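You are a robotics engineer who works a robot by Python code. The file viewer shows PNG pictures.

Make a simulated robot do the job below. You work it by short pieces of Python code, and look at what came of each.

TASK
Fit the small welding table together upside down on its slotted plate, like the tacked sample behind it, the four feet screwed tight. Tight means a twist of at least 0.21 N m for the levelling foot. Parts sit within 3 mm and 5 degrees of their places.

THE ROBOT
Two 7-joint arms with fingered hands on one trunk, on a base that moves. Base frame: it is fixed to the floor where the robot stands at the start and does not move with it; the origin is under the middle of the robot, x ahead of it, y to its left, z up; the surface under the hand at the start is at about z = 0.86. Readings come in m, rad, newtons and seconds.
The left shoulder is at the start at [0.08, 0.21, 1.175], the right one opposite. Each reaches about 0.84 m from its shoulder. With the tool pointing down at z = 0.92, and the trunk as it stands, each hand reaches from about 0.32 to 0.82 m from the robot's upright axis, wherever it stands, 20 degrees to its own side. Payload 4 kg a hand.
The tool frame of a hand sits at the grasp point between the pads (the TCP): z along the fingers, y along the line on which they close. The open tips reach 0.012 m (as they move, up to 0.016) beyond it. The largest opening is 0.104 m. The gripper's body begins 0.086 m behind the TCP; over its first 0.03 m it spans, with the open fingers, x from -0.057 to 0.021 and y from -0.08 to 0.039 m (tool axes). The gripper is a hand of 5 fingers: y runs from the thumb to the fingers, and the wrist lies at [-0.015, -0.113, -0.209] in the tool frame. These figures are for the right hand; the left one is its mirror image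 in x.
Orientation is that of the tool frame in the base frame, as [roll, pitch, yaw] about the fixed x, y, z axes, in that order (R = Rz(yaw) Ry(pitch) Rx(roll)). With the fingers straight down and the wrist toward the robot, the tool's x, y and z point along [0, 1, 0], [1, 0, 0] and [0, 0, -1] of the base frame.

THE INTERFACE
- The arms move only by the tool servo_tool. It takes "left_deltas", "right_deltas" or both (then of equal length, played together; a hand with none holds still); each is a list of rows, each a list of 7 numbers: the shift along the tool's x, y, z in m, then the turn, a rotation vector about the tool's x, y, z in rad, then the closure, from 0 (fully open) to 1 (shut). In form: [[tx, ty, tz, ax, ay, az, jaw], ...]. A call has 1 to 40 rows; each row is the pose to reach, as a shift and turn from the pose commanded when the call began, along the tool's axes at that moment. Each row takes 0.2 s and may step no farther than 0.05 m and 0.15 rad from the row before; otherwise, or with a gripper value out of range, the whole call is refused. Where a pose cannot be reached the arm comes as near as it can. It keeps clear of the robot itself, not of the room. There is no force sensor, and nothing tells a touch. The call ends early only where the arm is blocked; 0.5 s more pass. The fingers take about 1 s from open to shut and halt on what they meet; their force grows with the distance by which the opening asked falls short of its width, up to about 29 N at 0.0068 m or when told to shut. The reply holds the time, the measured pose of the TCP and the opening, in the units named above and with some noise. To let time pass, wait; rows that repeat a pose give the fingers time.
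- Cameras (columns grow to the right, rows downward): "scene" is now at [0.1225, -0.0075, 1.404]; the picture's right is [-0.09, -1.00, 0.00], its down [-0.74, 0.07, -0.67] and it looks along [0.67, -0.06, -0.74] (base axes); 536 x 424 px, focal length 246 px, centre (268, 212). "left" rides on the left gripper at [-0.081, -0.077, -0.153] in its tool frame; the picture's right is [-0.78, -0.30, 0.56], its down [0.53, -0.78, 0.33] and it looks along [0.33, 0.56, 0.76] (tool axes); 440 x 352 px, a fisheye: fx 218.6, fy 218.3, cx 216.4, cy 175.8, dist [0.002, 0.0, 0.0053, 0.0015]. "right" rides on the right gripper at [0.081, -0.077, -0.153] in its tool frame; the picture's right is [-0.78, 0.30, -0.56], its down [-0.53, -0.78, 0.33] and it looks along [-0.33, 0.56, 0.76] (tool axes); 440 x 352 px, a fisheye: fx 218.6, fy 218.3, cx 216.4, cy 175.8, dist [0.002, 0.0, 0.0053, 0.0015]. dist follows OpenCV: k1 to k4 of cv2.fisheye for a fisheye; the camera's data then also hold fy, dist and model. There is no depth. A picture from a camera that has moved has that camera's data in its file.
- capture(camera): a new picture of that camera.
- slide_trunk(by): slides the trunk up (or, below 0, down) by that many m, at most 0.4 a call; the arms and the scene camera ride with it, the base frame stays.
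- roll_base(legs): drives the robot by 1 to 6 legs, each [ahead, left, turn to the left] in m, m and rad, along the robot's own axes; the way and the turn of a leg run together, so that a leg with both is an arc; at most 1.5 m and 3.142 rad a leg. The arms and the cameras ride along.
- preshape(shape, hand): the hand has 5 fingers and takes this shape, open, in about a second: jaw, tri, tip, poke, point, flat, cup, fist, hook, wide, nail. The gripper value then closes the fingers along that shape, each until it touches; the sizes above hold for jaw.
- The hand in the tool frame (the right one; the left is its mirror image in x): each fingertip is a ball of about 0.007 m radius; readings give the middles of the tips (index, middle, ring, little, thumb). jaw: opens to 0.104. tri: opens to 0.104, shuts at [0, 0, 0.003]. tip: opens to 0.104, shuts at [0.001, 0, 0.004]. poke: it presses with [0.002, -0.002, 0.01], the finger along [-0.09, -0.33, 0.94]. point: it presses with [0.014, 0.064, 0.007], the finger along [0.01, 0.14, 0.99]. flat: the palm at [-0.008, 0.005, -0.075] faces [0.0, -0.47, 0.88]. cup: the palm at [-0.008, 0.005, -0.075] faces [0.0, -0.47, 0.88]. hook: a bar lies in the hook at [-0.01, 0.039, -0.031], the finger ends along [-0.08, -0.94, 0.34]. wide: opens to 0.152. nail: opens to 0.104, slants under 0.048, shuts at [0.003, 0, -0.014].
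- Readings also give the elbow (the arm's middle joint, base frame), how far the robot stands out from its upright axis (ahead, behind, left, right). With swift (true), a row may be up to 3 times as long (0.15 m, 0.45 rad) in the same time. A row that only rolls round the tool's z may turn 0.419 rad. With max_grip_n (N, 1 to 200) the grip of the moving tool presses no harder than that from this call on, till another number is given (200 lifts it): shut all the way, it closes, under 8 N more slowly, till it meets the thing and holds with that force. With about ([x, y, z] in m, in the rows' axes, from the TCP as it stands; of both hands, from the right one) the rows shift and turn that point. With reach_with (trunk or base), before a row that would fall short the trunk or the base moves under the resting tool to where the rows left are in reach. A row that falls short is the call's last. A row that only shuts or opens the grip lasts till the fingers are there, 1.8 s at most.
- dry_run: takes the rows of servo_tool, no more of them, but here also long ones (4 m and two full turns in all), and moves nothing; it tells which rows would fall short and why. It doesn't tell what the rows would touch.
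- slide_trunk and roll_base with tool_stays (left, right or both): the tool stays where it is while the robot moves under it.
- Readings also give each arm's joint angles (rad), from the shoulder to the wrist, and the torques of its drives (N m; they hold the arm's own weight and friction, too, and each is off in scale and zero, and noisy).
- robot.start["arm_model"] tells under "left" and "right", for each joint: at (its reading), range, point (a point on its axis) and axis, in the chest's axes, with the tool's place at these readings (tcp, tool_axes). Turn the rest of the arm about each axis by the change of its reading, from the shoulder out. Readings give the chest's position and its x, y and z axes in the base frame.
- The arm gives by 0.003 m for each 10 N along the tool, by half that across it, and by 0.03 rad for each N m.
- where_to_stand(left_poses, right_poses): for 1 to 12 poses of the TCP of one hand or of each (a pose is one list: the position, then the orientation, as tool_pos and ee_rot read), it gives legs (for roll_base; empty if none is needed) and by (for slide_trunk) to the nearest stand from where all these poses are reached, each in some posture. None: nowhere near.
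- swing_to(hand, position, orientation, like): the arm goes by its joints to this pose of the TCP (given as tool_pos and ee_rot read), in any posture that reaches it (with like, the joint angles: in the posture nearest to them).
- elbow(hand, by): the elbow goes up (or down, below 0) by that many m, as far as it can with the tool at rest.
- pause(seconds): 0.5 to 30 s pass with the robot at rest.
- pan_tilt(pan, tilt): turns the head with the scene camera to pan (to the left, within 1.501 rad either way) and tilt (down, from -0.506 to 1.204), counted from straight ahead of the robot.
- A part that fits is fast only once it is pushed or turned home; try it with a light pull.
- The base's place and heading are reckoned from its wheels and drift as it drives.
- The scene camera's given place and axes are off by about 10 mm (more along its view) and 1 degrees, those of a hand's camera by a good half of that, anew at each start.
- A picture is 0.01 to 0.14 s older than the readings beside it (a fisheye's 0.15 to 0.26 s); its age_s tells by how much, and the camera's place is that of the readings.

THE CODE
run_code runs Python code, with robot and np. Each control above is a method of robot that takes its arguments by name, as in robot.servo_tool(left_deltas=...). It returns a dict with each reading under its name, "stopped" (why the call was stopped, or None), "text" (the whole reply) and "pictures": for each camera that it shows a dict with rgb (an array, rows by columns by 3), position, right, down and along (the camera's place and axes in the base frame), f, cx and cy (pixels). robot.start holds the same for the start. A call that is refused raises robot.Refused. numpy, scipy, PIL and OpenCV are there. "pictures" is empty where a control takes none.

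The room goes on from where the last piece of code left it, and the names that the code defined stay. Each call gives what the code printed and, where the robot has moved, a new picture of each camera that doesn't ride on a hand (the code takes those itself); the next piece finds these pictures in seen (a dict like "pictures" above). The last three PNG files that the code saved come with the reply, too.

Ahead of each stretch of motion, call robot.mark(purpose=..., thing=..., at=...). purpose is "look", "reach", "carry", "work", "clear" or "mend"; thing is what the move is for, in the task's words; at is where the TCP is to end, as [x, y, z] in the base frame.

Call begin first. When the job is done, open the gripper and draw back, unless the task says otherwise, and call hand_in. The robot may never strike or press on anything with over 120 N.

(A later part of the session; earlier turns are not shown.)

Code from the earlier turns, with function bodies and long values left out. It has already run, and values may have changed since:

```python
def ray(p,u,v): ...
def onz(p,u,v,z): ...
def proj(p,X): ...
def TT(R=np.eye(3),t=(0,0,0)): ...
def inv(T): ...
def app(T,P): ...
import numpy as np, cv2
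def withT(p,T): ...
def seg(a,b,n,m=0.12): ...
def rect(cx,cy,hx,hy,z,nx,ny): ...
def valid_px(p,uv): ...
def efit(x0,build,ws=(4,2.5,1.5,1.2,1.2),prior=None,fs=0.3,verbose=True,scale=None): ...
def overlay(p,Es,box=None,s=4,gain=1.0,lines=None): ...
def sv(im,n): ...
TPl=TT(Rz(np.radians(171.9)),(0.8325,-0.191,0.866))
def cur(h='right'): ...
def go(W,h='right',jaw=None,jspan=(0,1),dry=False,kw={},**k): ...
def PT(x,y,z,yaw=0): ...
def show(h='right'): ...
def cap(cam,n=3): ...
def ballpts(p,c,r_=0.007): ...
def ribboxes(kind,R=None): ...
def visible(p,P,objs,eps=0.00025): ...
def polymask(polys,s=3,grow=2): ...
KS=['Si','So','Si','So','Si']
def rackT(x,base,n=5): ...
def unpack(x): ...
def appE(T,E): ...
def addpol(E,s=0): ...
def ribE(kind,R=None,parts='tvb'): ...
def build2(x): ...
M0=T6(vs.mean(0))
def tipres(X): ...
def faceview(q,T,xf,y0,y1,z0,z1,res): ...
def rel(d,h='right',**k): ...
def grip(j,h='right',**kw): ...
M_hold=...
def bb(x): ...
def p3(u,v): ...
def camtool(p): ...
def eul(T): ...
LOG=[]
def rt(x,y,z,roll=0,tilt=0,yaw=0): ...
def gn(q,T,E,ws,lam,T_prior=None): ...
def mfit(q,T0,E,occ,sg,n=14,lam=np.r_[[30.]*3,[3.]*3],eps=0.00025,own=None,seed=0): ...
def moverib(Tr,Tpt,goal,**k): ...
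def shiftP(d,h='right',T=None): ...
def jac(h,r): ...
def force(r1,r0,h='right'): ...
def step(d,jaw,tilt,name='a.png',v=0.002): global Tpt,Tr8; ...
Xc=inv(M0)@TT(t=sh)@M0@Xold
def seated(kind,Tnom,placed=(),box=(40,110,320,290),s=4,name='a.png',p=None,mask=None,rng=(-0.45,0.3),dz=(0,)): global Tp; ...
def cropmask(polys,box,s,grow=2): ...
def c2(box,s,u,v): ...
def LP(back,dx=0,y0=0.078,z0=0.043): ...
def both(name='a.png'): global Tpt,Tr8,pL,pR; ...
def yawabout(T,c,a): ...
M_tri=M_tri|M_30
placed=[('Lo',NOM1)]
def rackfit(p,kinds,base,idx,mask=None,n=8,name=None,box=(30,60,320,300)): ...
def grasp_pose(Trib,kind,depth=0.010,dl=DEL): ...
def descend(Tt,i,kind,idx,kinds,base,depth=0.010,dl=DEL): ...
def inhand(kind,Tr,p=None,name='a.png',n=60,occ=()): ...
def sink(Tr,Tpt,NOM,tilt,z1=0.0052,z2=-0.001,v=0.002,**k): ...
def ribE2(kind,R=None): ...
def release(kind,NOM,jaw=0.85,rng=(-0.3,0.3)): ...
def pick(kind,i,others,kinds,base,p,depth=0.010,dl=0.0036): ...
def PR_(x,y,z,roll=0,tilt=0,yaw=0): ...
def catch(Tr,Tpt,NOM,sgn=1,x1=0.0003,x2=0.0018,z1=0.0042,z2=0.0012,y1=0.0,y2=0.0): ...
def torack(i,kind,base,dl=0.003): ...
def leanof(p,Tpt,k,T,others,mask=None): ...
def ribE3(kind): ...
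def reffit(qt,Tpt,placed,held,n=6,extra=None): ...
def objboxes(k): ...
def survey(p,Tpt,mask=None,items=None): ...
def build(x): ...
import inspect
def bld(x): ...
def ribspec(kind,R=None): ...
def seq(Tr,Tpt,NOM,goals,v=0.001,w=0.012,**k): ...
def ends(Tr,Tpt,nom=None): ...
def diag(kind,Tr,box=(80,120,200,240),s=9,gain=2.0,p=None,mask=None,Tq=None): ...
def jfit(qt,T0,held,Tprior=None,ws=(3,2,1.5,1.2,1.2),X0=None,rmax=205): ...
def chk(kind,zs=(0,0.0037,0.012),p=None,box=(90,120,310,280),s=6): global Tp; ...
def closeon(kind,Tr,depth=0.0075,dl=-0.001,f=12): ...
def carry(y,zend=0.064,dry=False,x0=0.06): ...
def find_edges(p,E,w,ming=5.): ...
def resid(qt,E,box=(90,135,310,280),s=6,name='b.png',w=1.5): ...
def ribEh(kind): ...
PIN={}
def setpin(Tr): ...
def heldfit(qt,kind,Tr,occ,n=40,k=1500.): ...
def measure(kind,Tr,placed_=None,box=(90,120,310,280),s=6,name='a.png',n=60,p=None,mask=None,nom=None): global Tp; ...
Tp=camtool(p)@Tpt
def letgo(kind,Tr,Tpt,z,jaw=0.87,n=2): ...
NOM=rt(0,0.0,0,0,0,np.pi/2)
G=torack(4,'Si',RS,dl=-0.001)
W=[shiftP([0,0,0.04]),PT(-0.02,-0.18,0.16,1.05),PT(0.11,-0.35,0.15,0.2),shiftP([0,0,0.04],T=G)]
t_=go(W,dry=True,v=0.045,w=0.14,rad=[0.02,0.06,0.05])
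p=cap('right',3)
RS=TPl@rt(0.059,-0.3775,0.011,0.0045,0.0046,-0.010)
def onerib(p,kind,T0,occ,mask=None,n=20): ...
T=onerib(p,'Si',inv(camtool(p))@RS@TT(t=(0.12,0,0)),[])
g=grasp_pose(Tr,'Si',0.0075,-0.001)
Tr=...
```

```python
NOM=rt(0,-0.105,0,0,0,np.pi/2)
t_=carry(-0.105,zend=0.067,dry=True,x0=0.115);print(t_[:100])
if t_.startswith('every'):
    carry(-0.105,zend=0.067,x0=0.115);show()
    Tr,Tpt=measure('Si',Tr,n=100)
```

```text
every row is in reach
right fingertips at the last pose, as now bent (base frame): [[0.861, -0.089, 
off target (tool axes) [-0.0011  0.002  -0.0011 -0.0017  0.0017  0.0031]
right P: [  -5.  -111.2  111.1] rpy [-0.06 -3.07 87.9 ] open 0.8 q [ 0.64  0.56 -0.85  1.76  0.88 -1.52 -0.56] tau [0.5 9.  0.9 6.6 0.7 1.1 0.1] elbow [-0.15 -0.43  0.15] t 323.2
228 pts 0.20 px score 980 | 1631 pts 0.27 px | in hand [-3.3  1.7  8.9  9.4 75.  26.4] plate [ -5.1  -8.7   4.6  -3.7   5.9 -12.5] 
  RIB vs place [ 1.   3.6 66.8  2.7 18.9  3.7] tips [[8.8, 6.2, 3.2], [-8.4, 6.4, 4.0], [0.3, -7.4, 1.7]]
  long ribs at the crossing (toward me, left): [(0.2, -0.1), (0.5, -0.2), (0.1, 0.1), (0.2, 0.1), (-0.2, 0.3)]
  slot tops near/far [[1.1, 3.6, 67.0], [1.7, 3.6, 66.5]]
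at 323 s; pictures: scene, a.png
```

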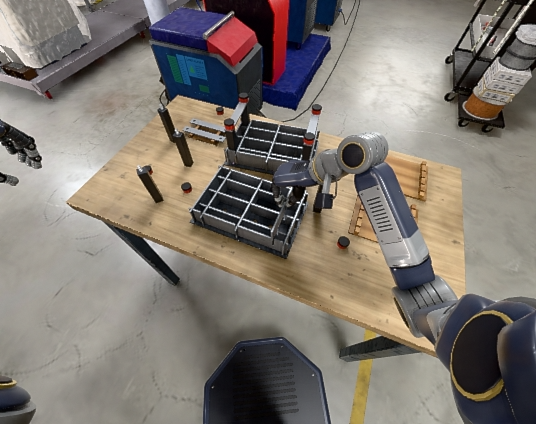

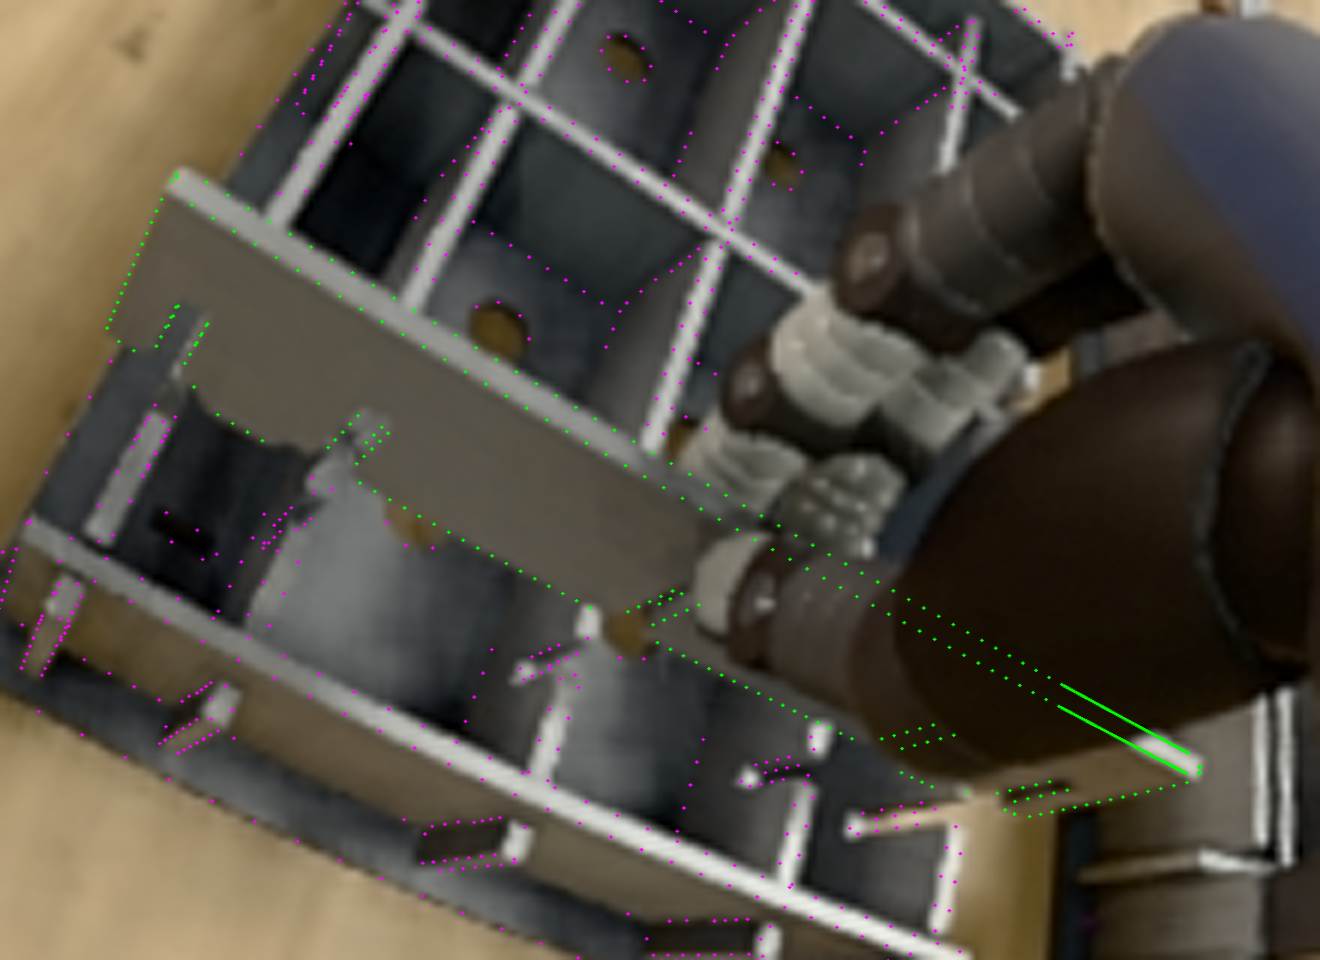

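```python
seq(Tr,Tpt,NOM,[(-0.0001,0.0,0.062,0.0,0.005,0.0),(-0.0001,0.0,0.038,0.0,0.005,0.0)],v=0.004,w=0.02)
Tr,Tpt=measure('Si',Tr,n=80)
```

```text
asked [ -3.4  -3.2  28.6 -14.   -2.5   3.7] got [ -2.4  -4.   27.9 -12.   -4.   -0.3] F [ 0.   0.9 -1.2]
223 pts 0.24 px score 924 | 1564 pts 0.29 px | in hand [-3.3  1.7  8.8  3.4 75.1 17. ] plate [ -4.9  -8.4   4.4  -2.9   4.  -13.5] 
  RIB vs place [ 0.3 -0.4 39.1 -8.2  7.4 -6.1] tips [[8.8, 6.2, 3.2], [-8.4, 6.4, 4.0], [0.3, -7.4, 1.7]]
  long ribs at the crossing (toward me, left): [(0.2, -0.0), (0.5, -0.3), (0.3, 0.2), (0.4, 0.2), (-0.1, 0.3)]
  slot tops near/far [[1.0, -0.2, 38.4], [-0.0, -0.2, 39.7]]
at 325 s; pictures: scene, a.png
```

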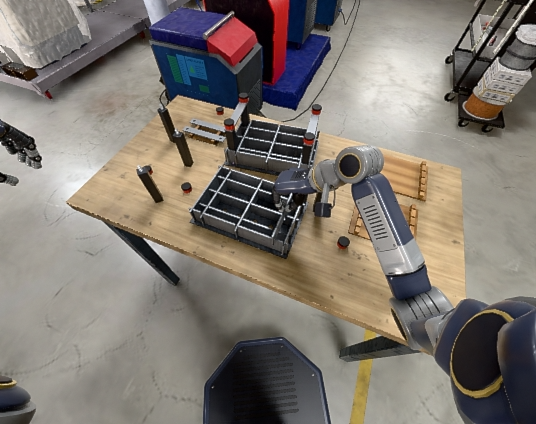

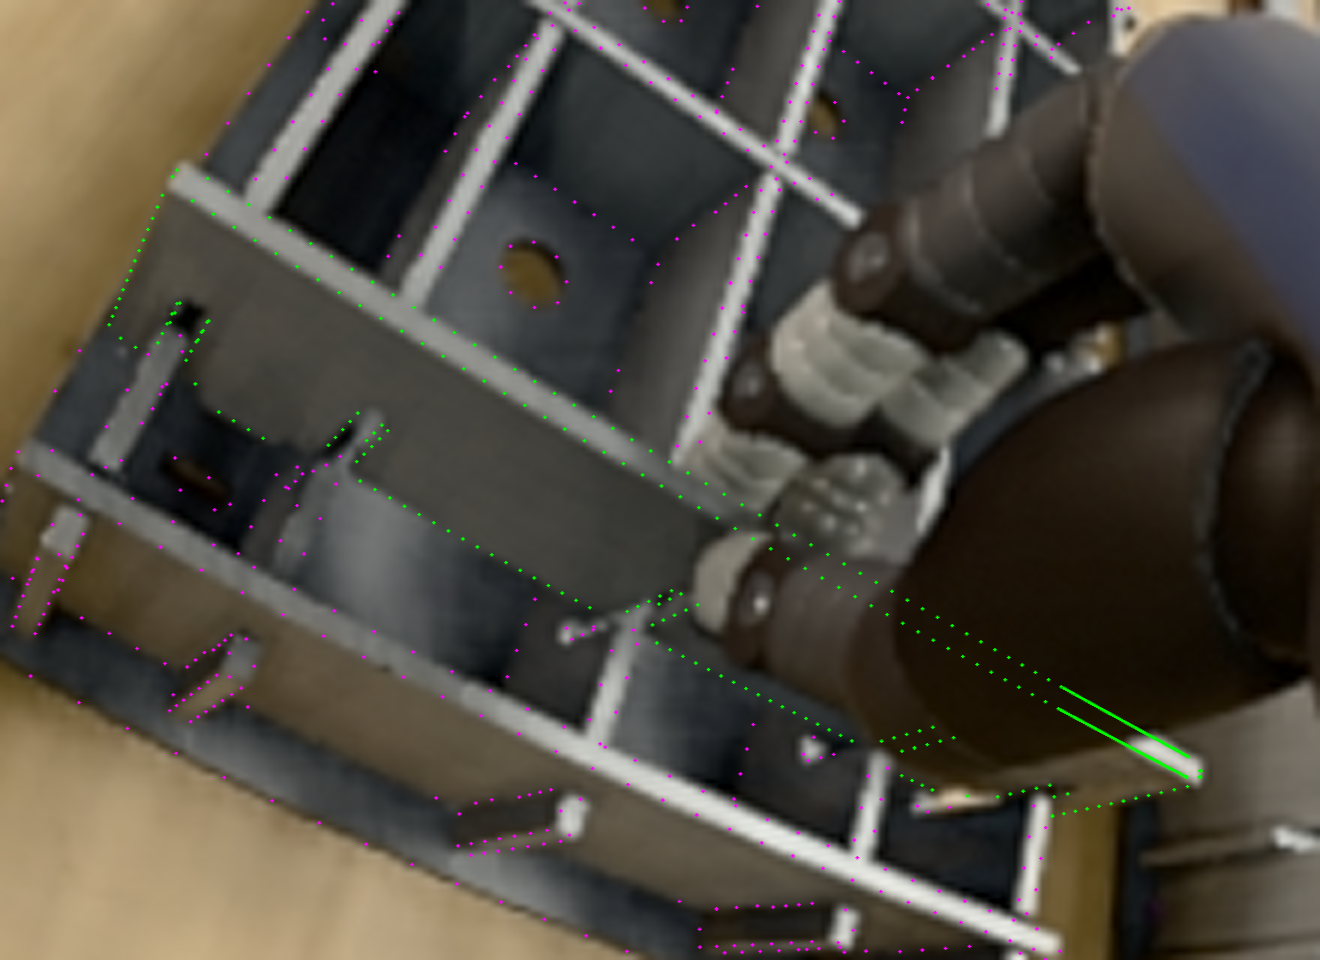

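```python
seq(Tr,Tpt,NOM,[(-0.0001,0.0,0.0365,0.0,0.002,0.0),(-0.0001,0.0,0.0295,0.0,0.002,0.0)],v=0.0025,w=0.01)
Tr,Tpt=measure('Si',Tr,n=80)
```

```text
asked [ 0.1 -1.3  9.5 -5.3  8.7 -5.5] got [-0.8  0.1  9.4 -6.   3.9  1.3] F [-0.4 -0.6 -1. ]
213 pts 0.25 px score 891 | 1547 pts 0.30 px | in hand [-2.8  1.8  8.9  3.6 62.9 20.3] plate [ -4.3  -7.2   2.9  -3.2   6.1 -12.9] 
  RIB vs place [  0.1  -0.   30.4  -4.8 -11.3  -3.4] tips [[8.8, 6.2, 3.2], [-8.4, 6.4, 4.0], [0.3, -7.4, 1.7]]
  long ribs at the crossing (toward me, left): [(0.3, -0.0), (0.5, -0.2), (0.2, 0.1), (0.3, 0.0), (-0.2, 0.3)]
  slot tops near/far [[0.2, 0.1, 30.0], [-0.4, 0.1, 30.8]]
at 327 s; pictures: scene, a.png
```

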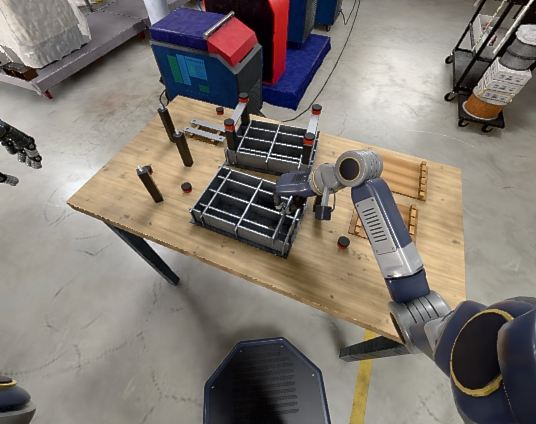

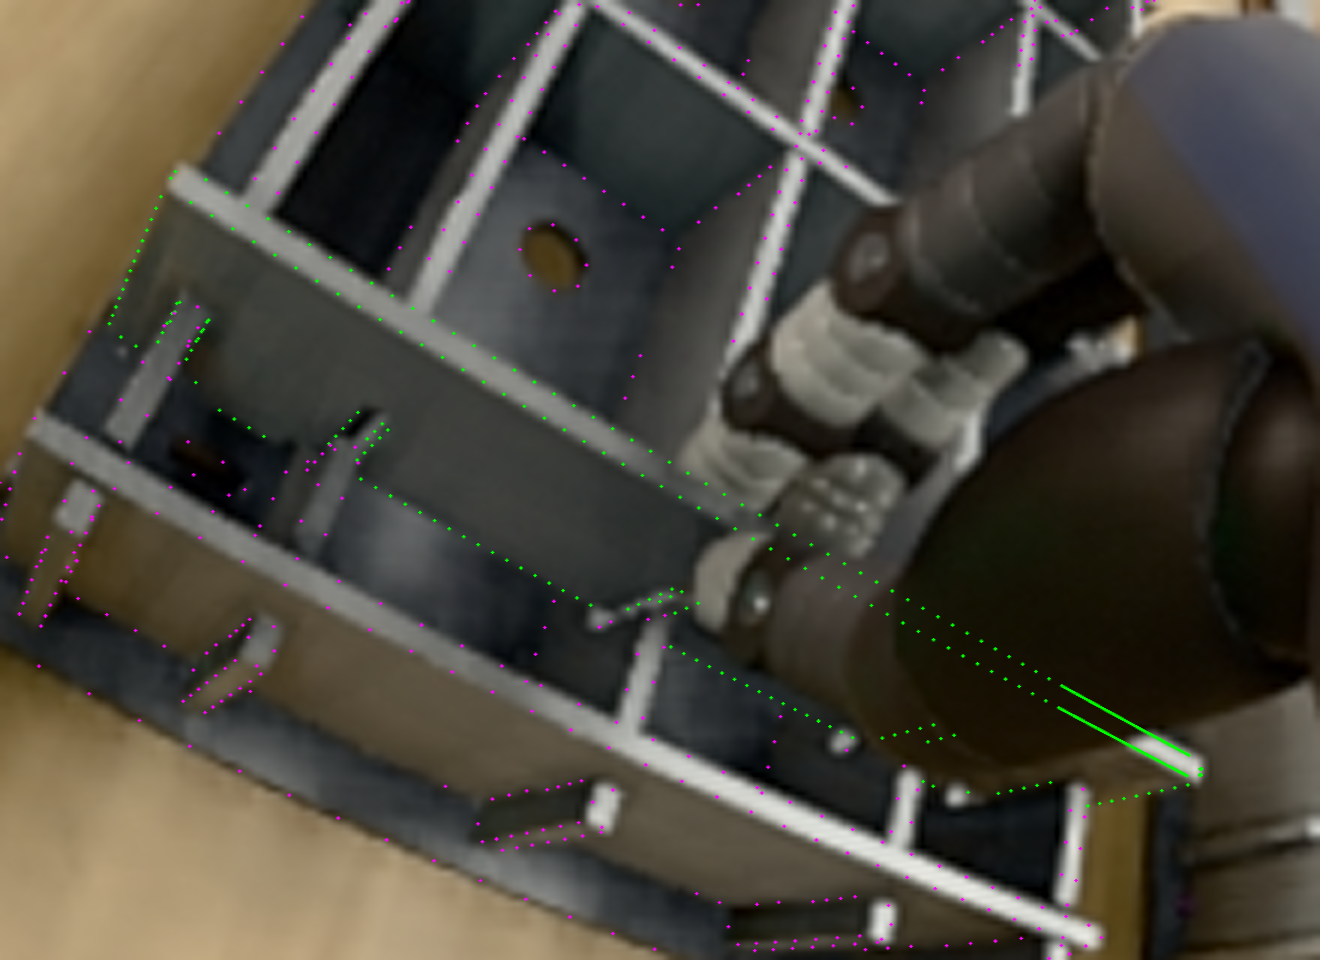

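```python
seq(Tr,Tpt,NOM,[(-0.0001,0.0002,0.025,0.0,-0.002,0.0),(-0.0001,0.0002,0.0168,0.0,-0.002,0.0)],v=0.003,w=0.012)
Tr,Tpt=measure('Si',Tr,n=60)
D=inv(Tpt@NOM)@Tr
if D[2,3]+abs(D[2,1])*0.085<0.0205:
    go([cur()],jaw=0.89,nmin=3);T_,Tpt=chk('Si')
```

```text
asked [ 0.1 -0.9 13.5  9.4  4.9 -3.1] got [ 0.3 -0.4 14.1  7.  10.5 -6.3] F [-1.6 -2.1  0.9]
179 pts 0.25 px score 807 | 1527 pts 0.32 px | in hand [ -2.7   0.9   8.7 -11.7  61.5  10.6] plate [ -4.1  -7.6   3.9  -3.    4.2 -13.9] 
  RIB vs place [ 0.9 -0.5 15.3 -8.  -8.1 -5. ] tips [[8.8, 6.2, 3.2], [-8.4, 6.4, 4.0], [0.4, -7.1, 2.5]]
  long ribs at the crossing (toward me, left): [(0.1, -0.0), (0.3, -0.3), (0.2, 0.2), (0.5, 0.2), (-0.1, 0.3)]
  slot tops near/far [[1.2, -0.3, 14.6], [0.3, -0.3, 16.0]]
1469 pts 0.32 px score 413 RIB vs place [-0.1  1.   0.4 -0.  -8.5 -1.7]
  slot tops near/far [[-0.1, 1.0, 0.4], [-0.4, 1.0, 0.4]]
at 330 s; pictures: scene, a.png
```

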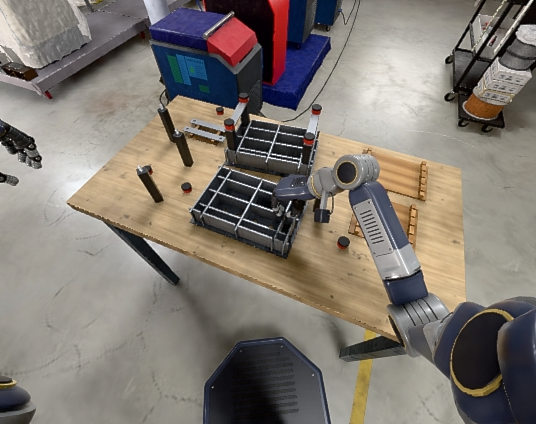

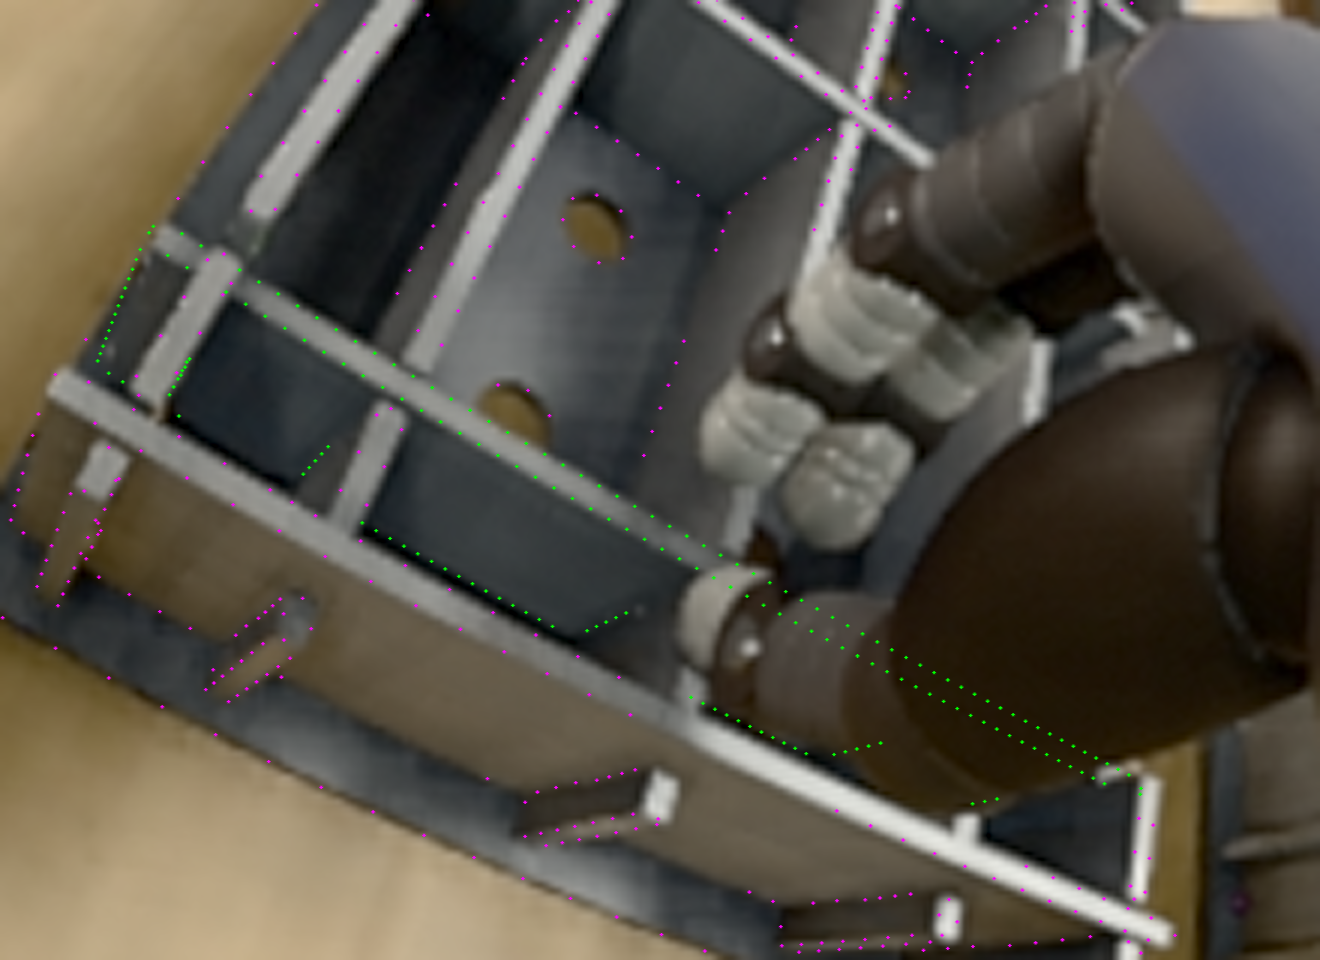

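```python
placed.append(('Si',NOM@rt(-0.0002,0,0)))
def viewP(e):
    q=withT(e[0],inv(e[2])@M0@Xc);q['mask']=M_hold;return q
VV={}
for e in LOG:
    if e[3][0]=='S' and e[0]['r']['time']>205: VV[round(e[0]['r']['time'],1)]=viewP(e)
print(list(VV.keys()))
def big(q,box,s,g=1.6): return overlay(q,[],box,s,gain=g)
sv(big(VV[214.4],(195,265,340,325),9,2.0),'a.png')
sv(big(VV[250.4],(140,10,280,130),9,1.8),'b.png')
sv(big(VV[278.6],(0,0,440,352),3,1.3),'c.png')
```

```text
[210.3, 211.6, 213.4, 214.4, 215.6, 217.1, 218.5, 220.1, 221.6, 222.7, 223.7, 224.6, 225.9, 227.6, 228.5, 229.7, 231.2, 232.6, 234.6, 237.7, 250.4, 251.9, 254.0, 256.0, 256.9, 258.3, 260.7, 262.7, 278.6, 280.4, 281.9, 282.8, 283.7, 285.0, 287.3, 303.5, 305.5, 306.9, 308.7, 323.2, 325.3, 326.6, 328.3]
at 330 s; pictures: a.png, b.png, c.png
```

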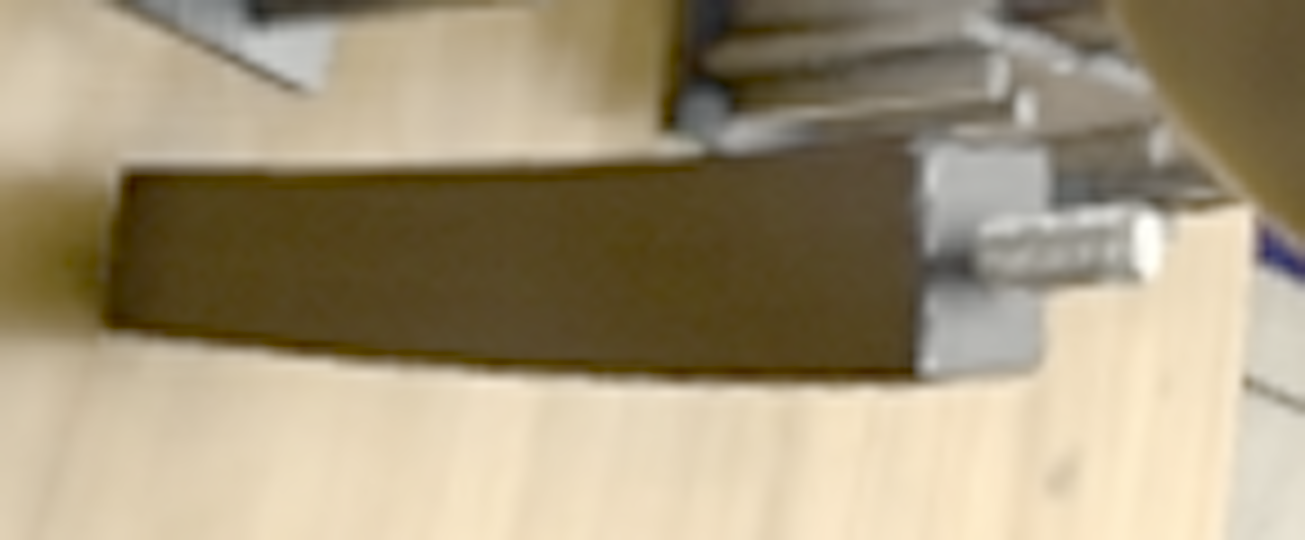

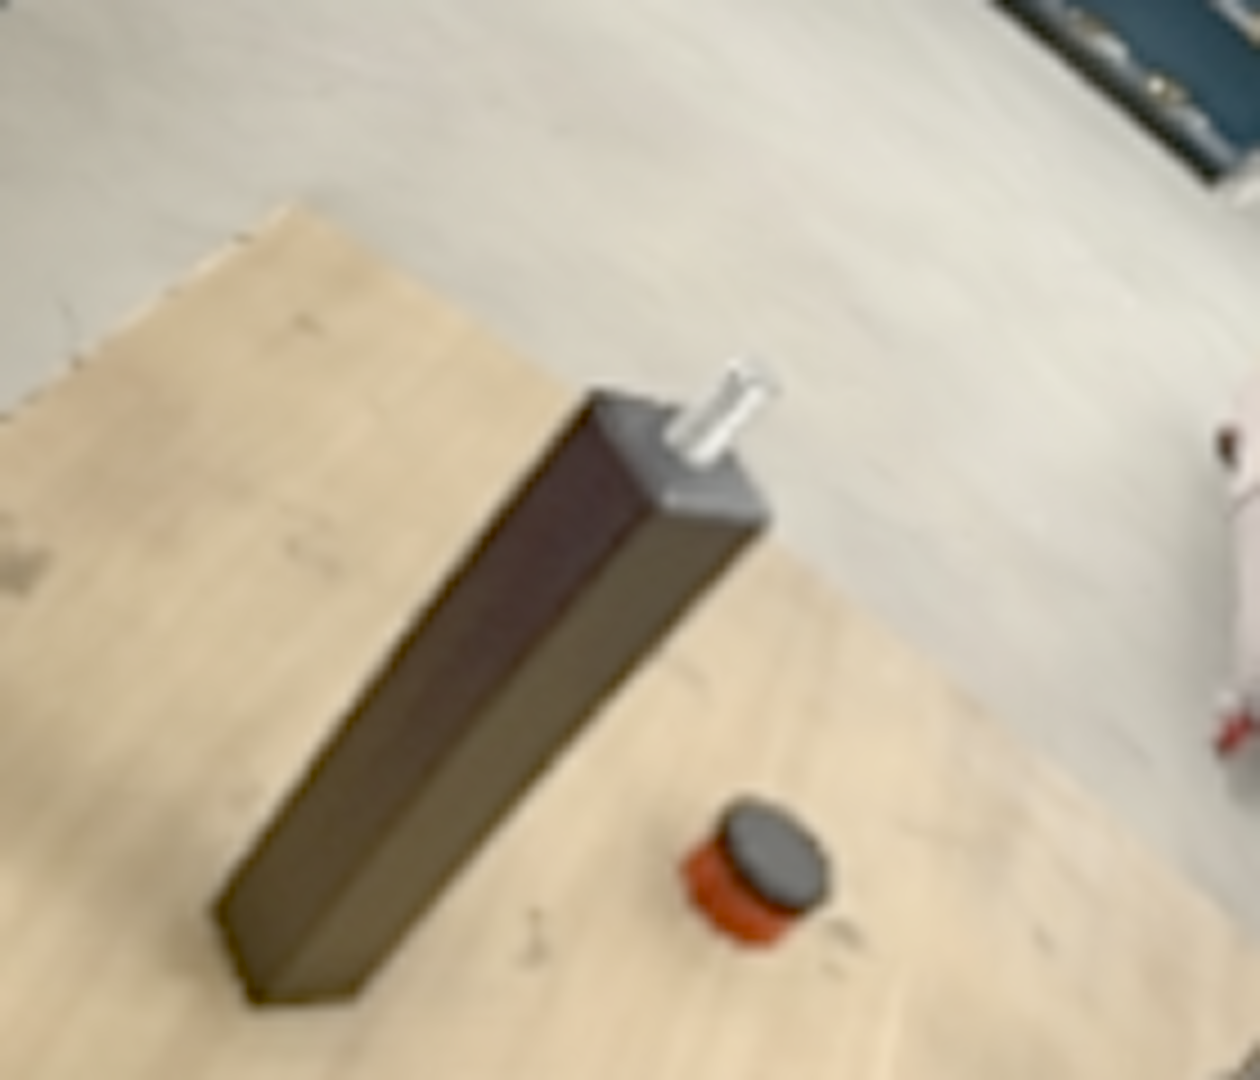

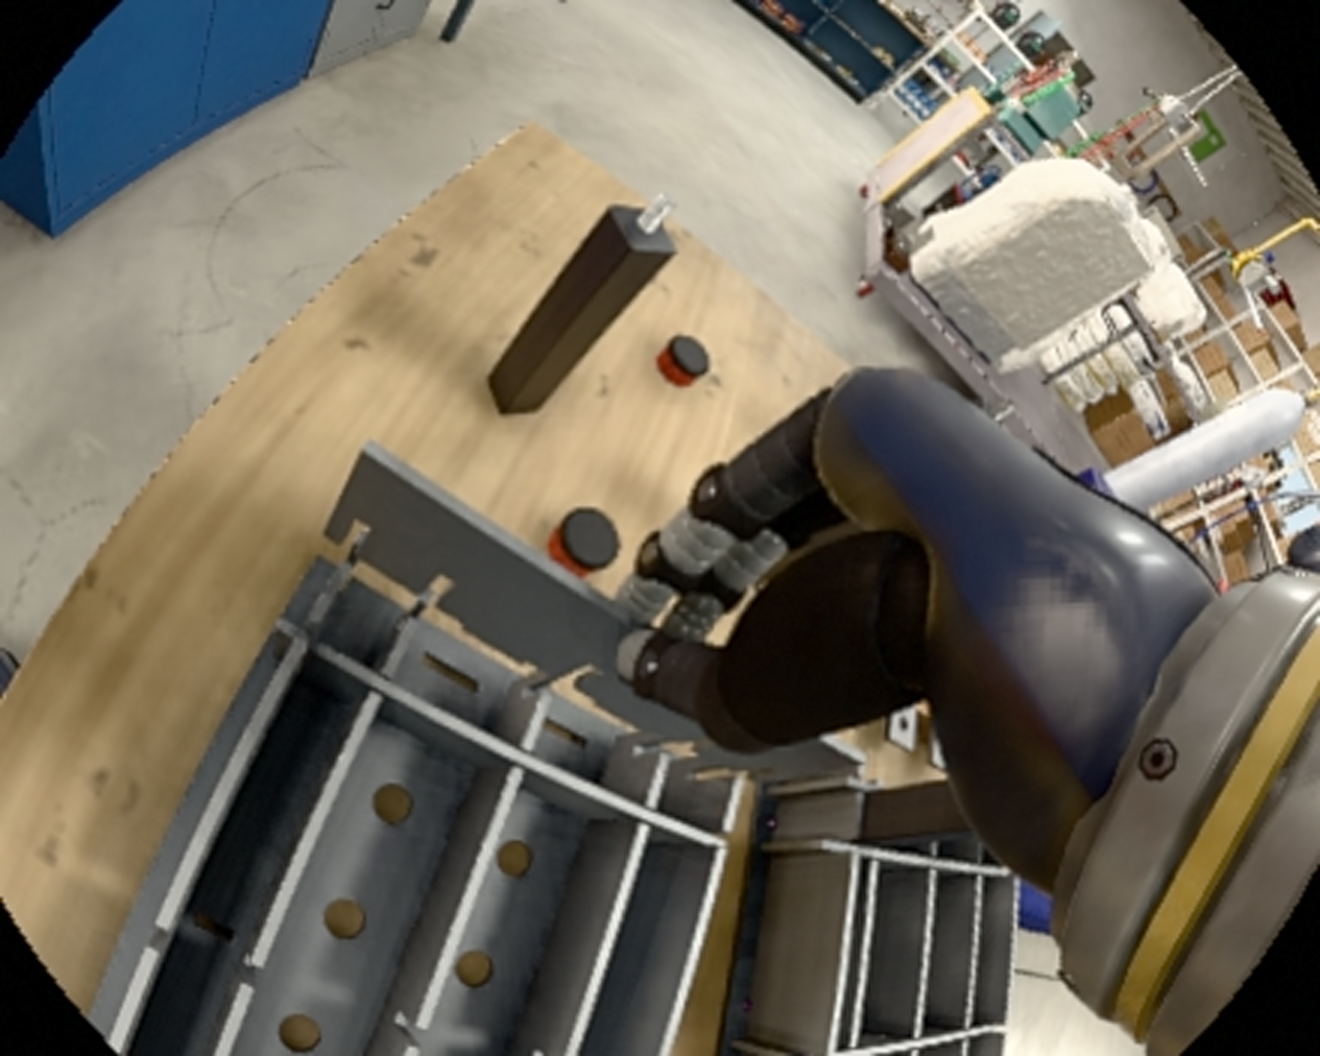

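```python
LG=dict(w=0.025,h=0.125,sr=0.004,sh=0.018)
def legE(G=None,bottom=True,nv=22):
    G=G or LG;a=G['w']/2;h=G['h'];o=[]
    for sx in(-1,1):
        for sy in(-1,1):o.append(seg((sx*a,sy*a,0),(sx*a,sy*a,h),nv,0.04))
    o.append(rect(0,0,a,a,h,6,6))
    if bottom:o.append(rect(0,0,a,a,0,6,6))
    return addpol(np.vstack(o))
def legB(G=None):
    G=G or LG;a=G['w']/2;r=G['sr'];return np.array([[-a,-a,0,a,a,G['h']],[-r,-r,G['h'],r,r,G['h']+G['sh']]])
_objboxes0=ribboxes
def objboxes(k): return legB() if k=='G' else (ribboxes(k) if k[0] in 'LS' else OBJB[k])
OBJB={}
ZT=-0.004
def uvz(q,u,v,z): 
    d=ray(q,u,v);o=q['position'];return o+d*(z-o[2])/d[2]
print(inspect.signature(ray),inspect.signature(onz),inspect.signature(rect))
q=VV[214.4];print([(uvz(q,u,v,ZT)*1000).round(1) for u,v in[(208.0,283.6),(206.1,300.7)]])
q=VV[250.4];print([(uvz(q,140+u/9-0.5,10+v/9-0.5,ZT)*1000).round(1) for u,v in[(213,910),(255,1003),(355,998)]])
print([(uvz(q,140+u/9-0.5,10+v/9-0.5,0.121)*1000).round(1) for u,v in[(595,390),(660,505),(768,520)]])
sv(big(VV[214.4],(230,50,340,140),12,1.6),'a.png');sv(big(VV[323.2],(200,30,330,140),10,1.6),'b.png')
```

```text
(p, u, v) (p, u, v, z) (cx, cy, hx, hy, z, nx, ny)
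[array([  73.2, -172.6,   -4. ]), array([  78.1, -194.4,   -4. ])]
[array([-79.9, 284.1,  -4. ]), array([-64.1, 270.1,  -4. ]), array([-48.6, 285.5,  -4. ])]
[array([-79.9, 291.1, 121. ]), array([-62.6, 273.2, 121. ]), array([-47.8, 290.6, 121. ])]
at 330 s; pictures: a.png, b.png
```

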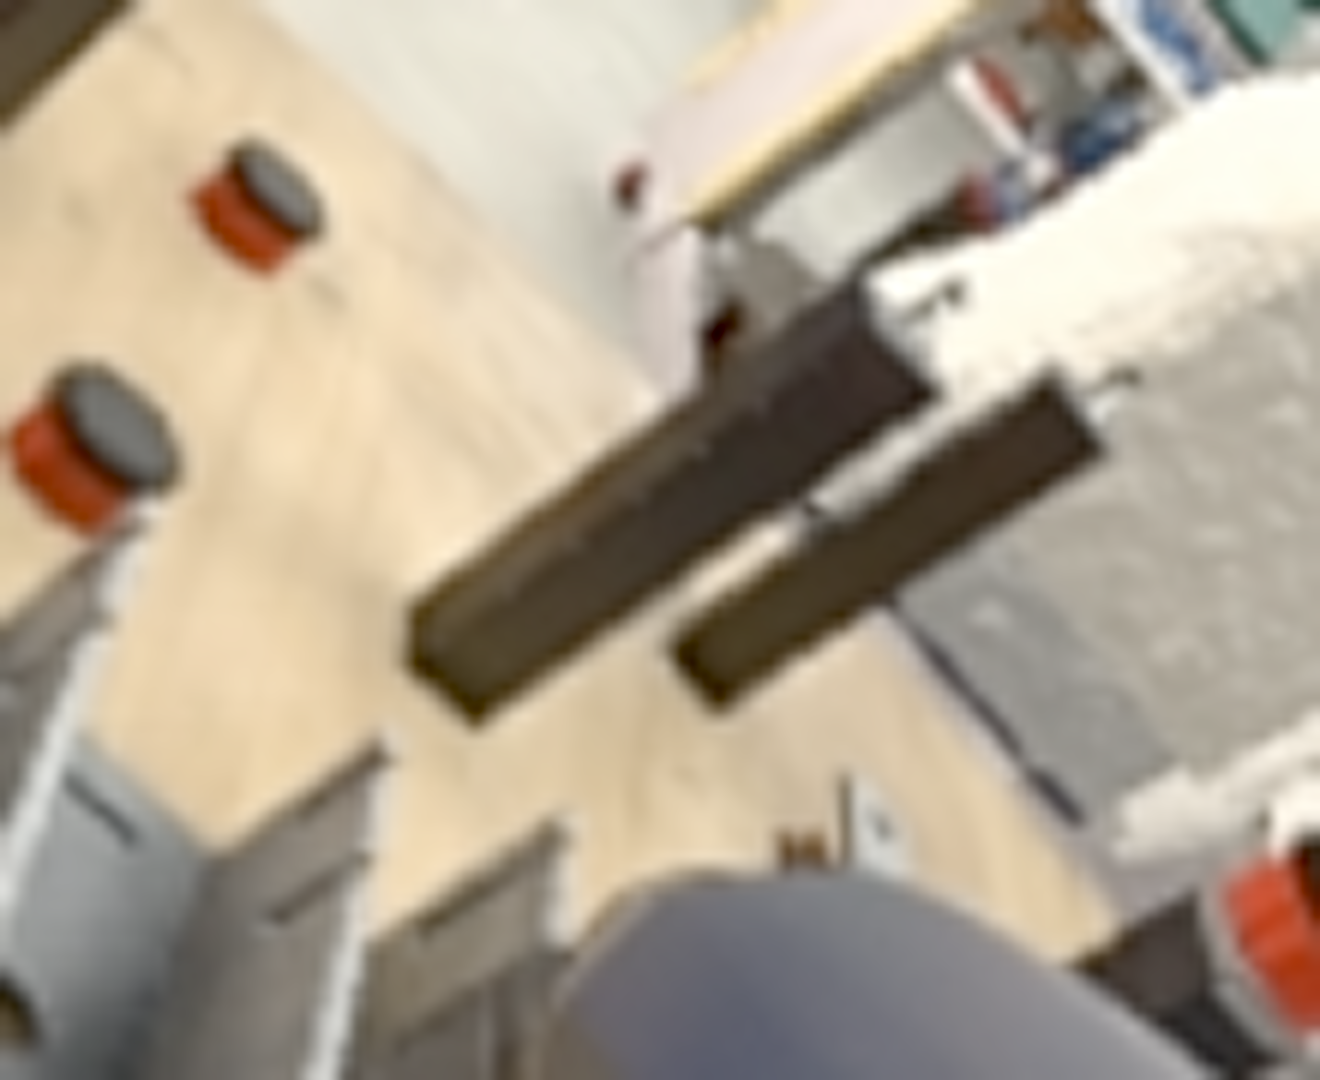

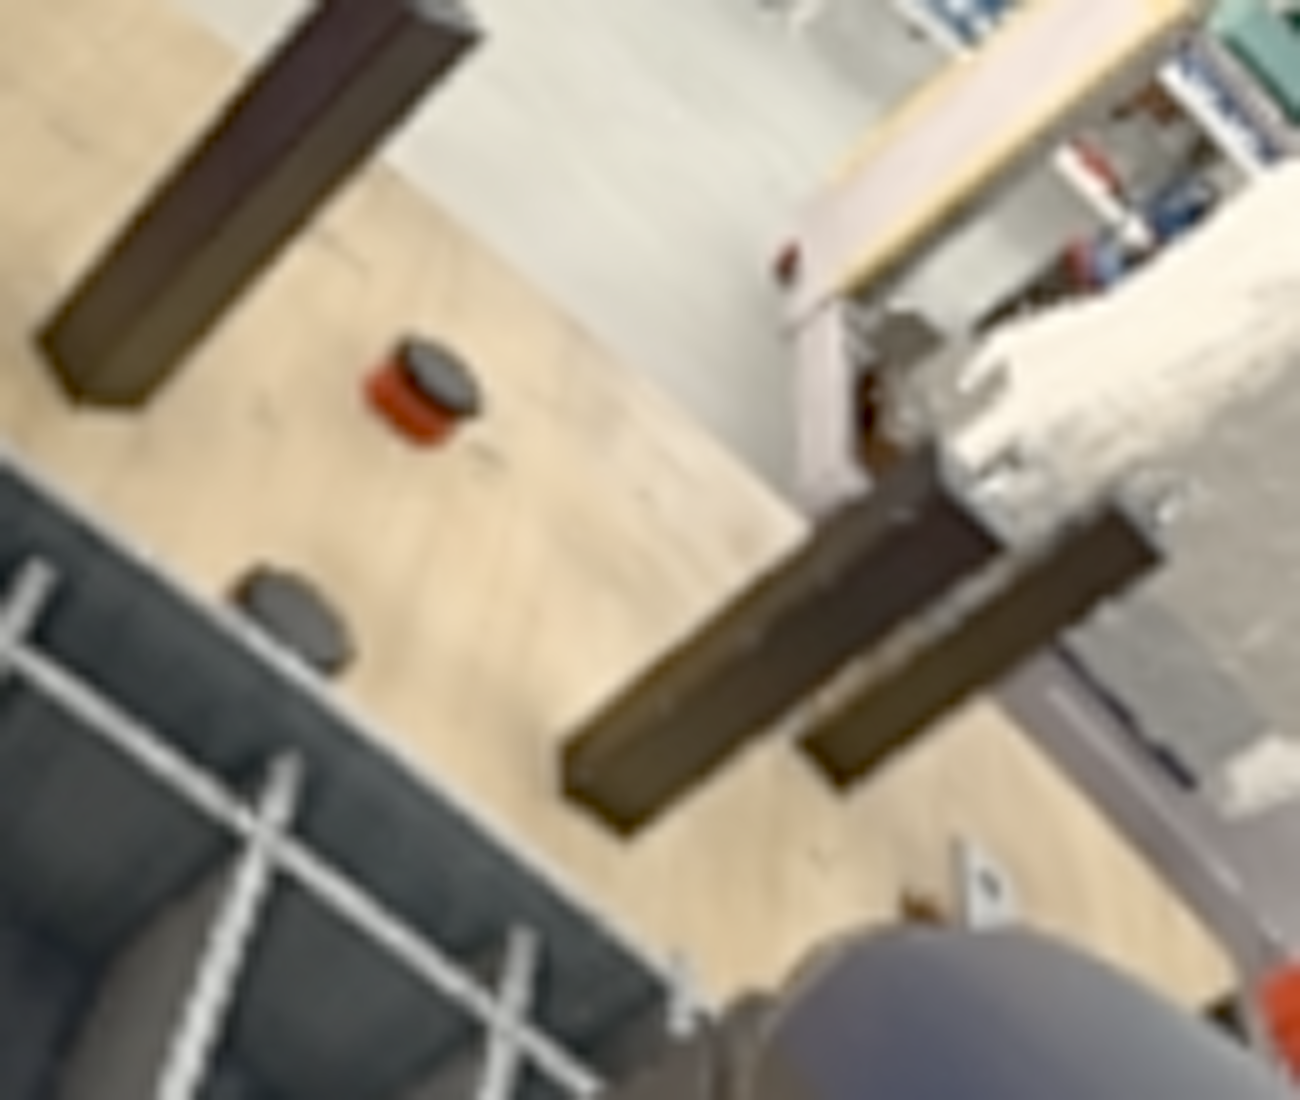

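```python
q=VV[214.4]
print([(uvz(q,230+u/12-0.5,50+v/12-0.5,ZT)*1000).round(1) for u,v in[(410,605),(408,665),(478,725),(668,650),(720,715)]])
LP0=np.array([[0.0865,-0.181,0.22],[-0.064,0.285,0.80],[0.098,0.277,0.1],[0.185,0.389,-0.45]])
keys=[k for k in VV if k not in (224.6,256.9)]
use={0:[210.3,213.4,214.4,215.6,217.1,218.5,220.1,323.2,325.3,328.3],1:[214.4,234.6,250.4,254.0,262.7,278.6,287.3,303.5,308.7,323.2],2:[210.3,214.4,220.1,234.6,323.2,328.3,303.5],3:[210.3,214.4,220.1,234.6,323.2,328.3]}
def legT(x): return rt(x[0],x[1],ZT,0,0,x[2])
def fitlegs(LP0,G,ws):
    items=[]
    for i,ks in use.items():
        for k in ks:
            q=VV[k];T=legT(LP0[i]);E=appE(T,legE(G));uv=proj(q,E[:,:3])
            v=visible(q,E,[(T,legB(G))]+[(legT(LP0[j]),legB(G)) for j in range(4) if j!=i]+[(Tk,ribboxes(kk)) for kk,Tk in placed[:(5 if k<240 else 10)]])&valid_px(q,uv)&(np.hypot(uv[:,0]-q['cx'],uv[:,1]-q['cy'])<200)
            if v.sum()>10: items.append((i,q,v))
    def bld(x):
        G_=dict(G,w=x[0],h=x[1]);E=legE(G_);return [(q,appE(legT(x[2+3*i:5+3*i]),E[v])) for i,q,v in items]
    x,sd=efit(np.r_[G['w'],G['h'],LP0.ravel()],bld,ws=ws)
    print((x[:2]*1000).round(2),(sd[:2]*1000).round(2));print((x[2:].reshape(4,3)*1000).round(1),(sd[2:].reshape(4,3)*1000).round(1))
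    return x[2:].reshape(4,3),dict(G,w=x[0],h=x[1])
LG['w']=0.0225;LG['h']=0.126
LP1,LG1=fitlegs(LP0,LG,(3,2,1.5));LP1,LG1=fitlegs(LP1,LG1,(2,1.5,1.2))
def legov(q,LP,box,s):
    Es=[appE(legT(x),legE(LG1)) for x in LP];return overlay(q,[E[visible(q,E,[(legT(x),legB(LG1))])] for E,x in zip(Es,LP)],box,s,gain=1.6)
sv(legov(VV[214.4],LP1,(195,265,340,325),9),'a.png');sv(legov(VV[250.4],LP1,(140,10,280,130),9),'b.png');sv(legov(VV[323.2],LP1,(200,30,330,140),10),'c.png')
```

```text
[array([ 87.5, 290.1,  -4. ]), array([ 90.2, 266.8,  -4. ]), array([111.9, 270. ,  -4. ]), array([171.6, 387. ,  -4. ]), array([193. , 382.2,  -4. ])]
fit: ['72/74 0.62', '75/76 0.76', '76/76 0.74', '99/100 0.67', '89/99 0.71', '90/99 0.46', '70/80 0.87', '96/99 0.81', '87/99 0.69', '75/99 0.84', '93/98 0.28', '96/96 0.28', '97/98 0.26', '98/99 0.27', '97/98 0.34', '97/98 0.27', '97/98 0.24', '97/98 0.28', '97/98 0.27', '96/98 0.29', '95/99 0.27', '97/99 0.36', '97/99 0.30', '98/98 0.32', '96/99 0.25', '89/91 0.50', '51/51 0.28', '99/101 0.22', '101/101 0.43', '101/101 0.28', '81/81 0.44', '98/102 0.19', '102/102 0.36']
[ 23.77 128.36] [0.03 0.05]
[[  88.1 -181.2  190.9]
 [ -64.2  283.7  869.4]
 [  99.1  278.3  102.6]
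 [ 183.8  391.9 -443.1]] [[0.1 0.  2.1]
 [0.  0.1 3.2]
 [0.1 0.2 5.9]
 [0.2 0.5 4.9]]
fit: ['72/75 0.67', '98/100 0.58', '99/100 0.70', '96/100 0.51', '73/99 0.57', '86/99 0.70', '89/100 0.62', '93/99 0.43', '74/99 0.52', '59/94 0.71', '93/99 0.26', '95/95 0.24', '97/99 0.22', '97/98 0.22', '97/99 0.27', '98/99 0.25', '97/98 0.24', '97/99 0.23', '97/99 0.22', '96/99 0.26', '95/99 0.25', '96/99 0.31', '97/99 0.26', '98/98 0.27', '95/99 0.27', '89/91 0.47', '50/51 0.25', '97/101 0.23', '98/101 0.44', '100/101 0.28', '80/80 0.41', '94/102 0.17', '102/102 0.34']
[ 23.63 128.45] [0.03 0.05]
[[  87.7 -181.3  164.3]
 [ -64.2  283.5  867.4]
 [  99.1  278.2  107.2]
 [ 183.8  391.7 -443.4]] [[0.1 0.  2.1]
 [0.  0.1 3.3]
 [0.1 0.3 6.2]
 [0.2 0.5 5.2]]
at 330 s; pictures: a.png, b.png, c.png
```

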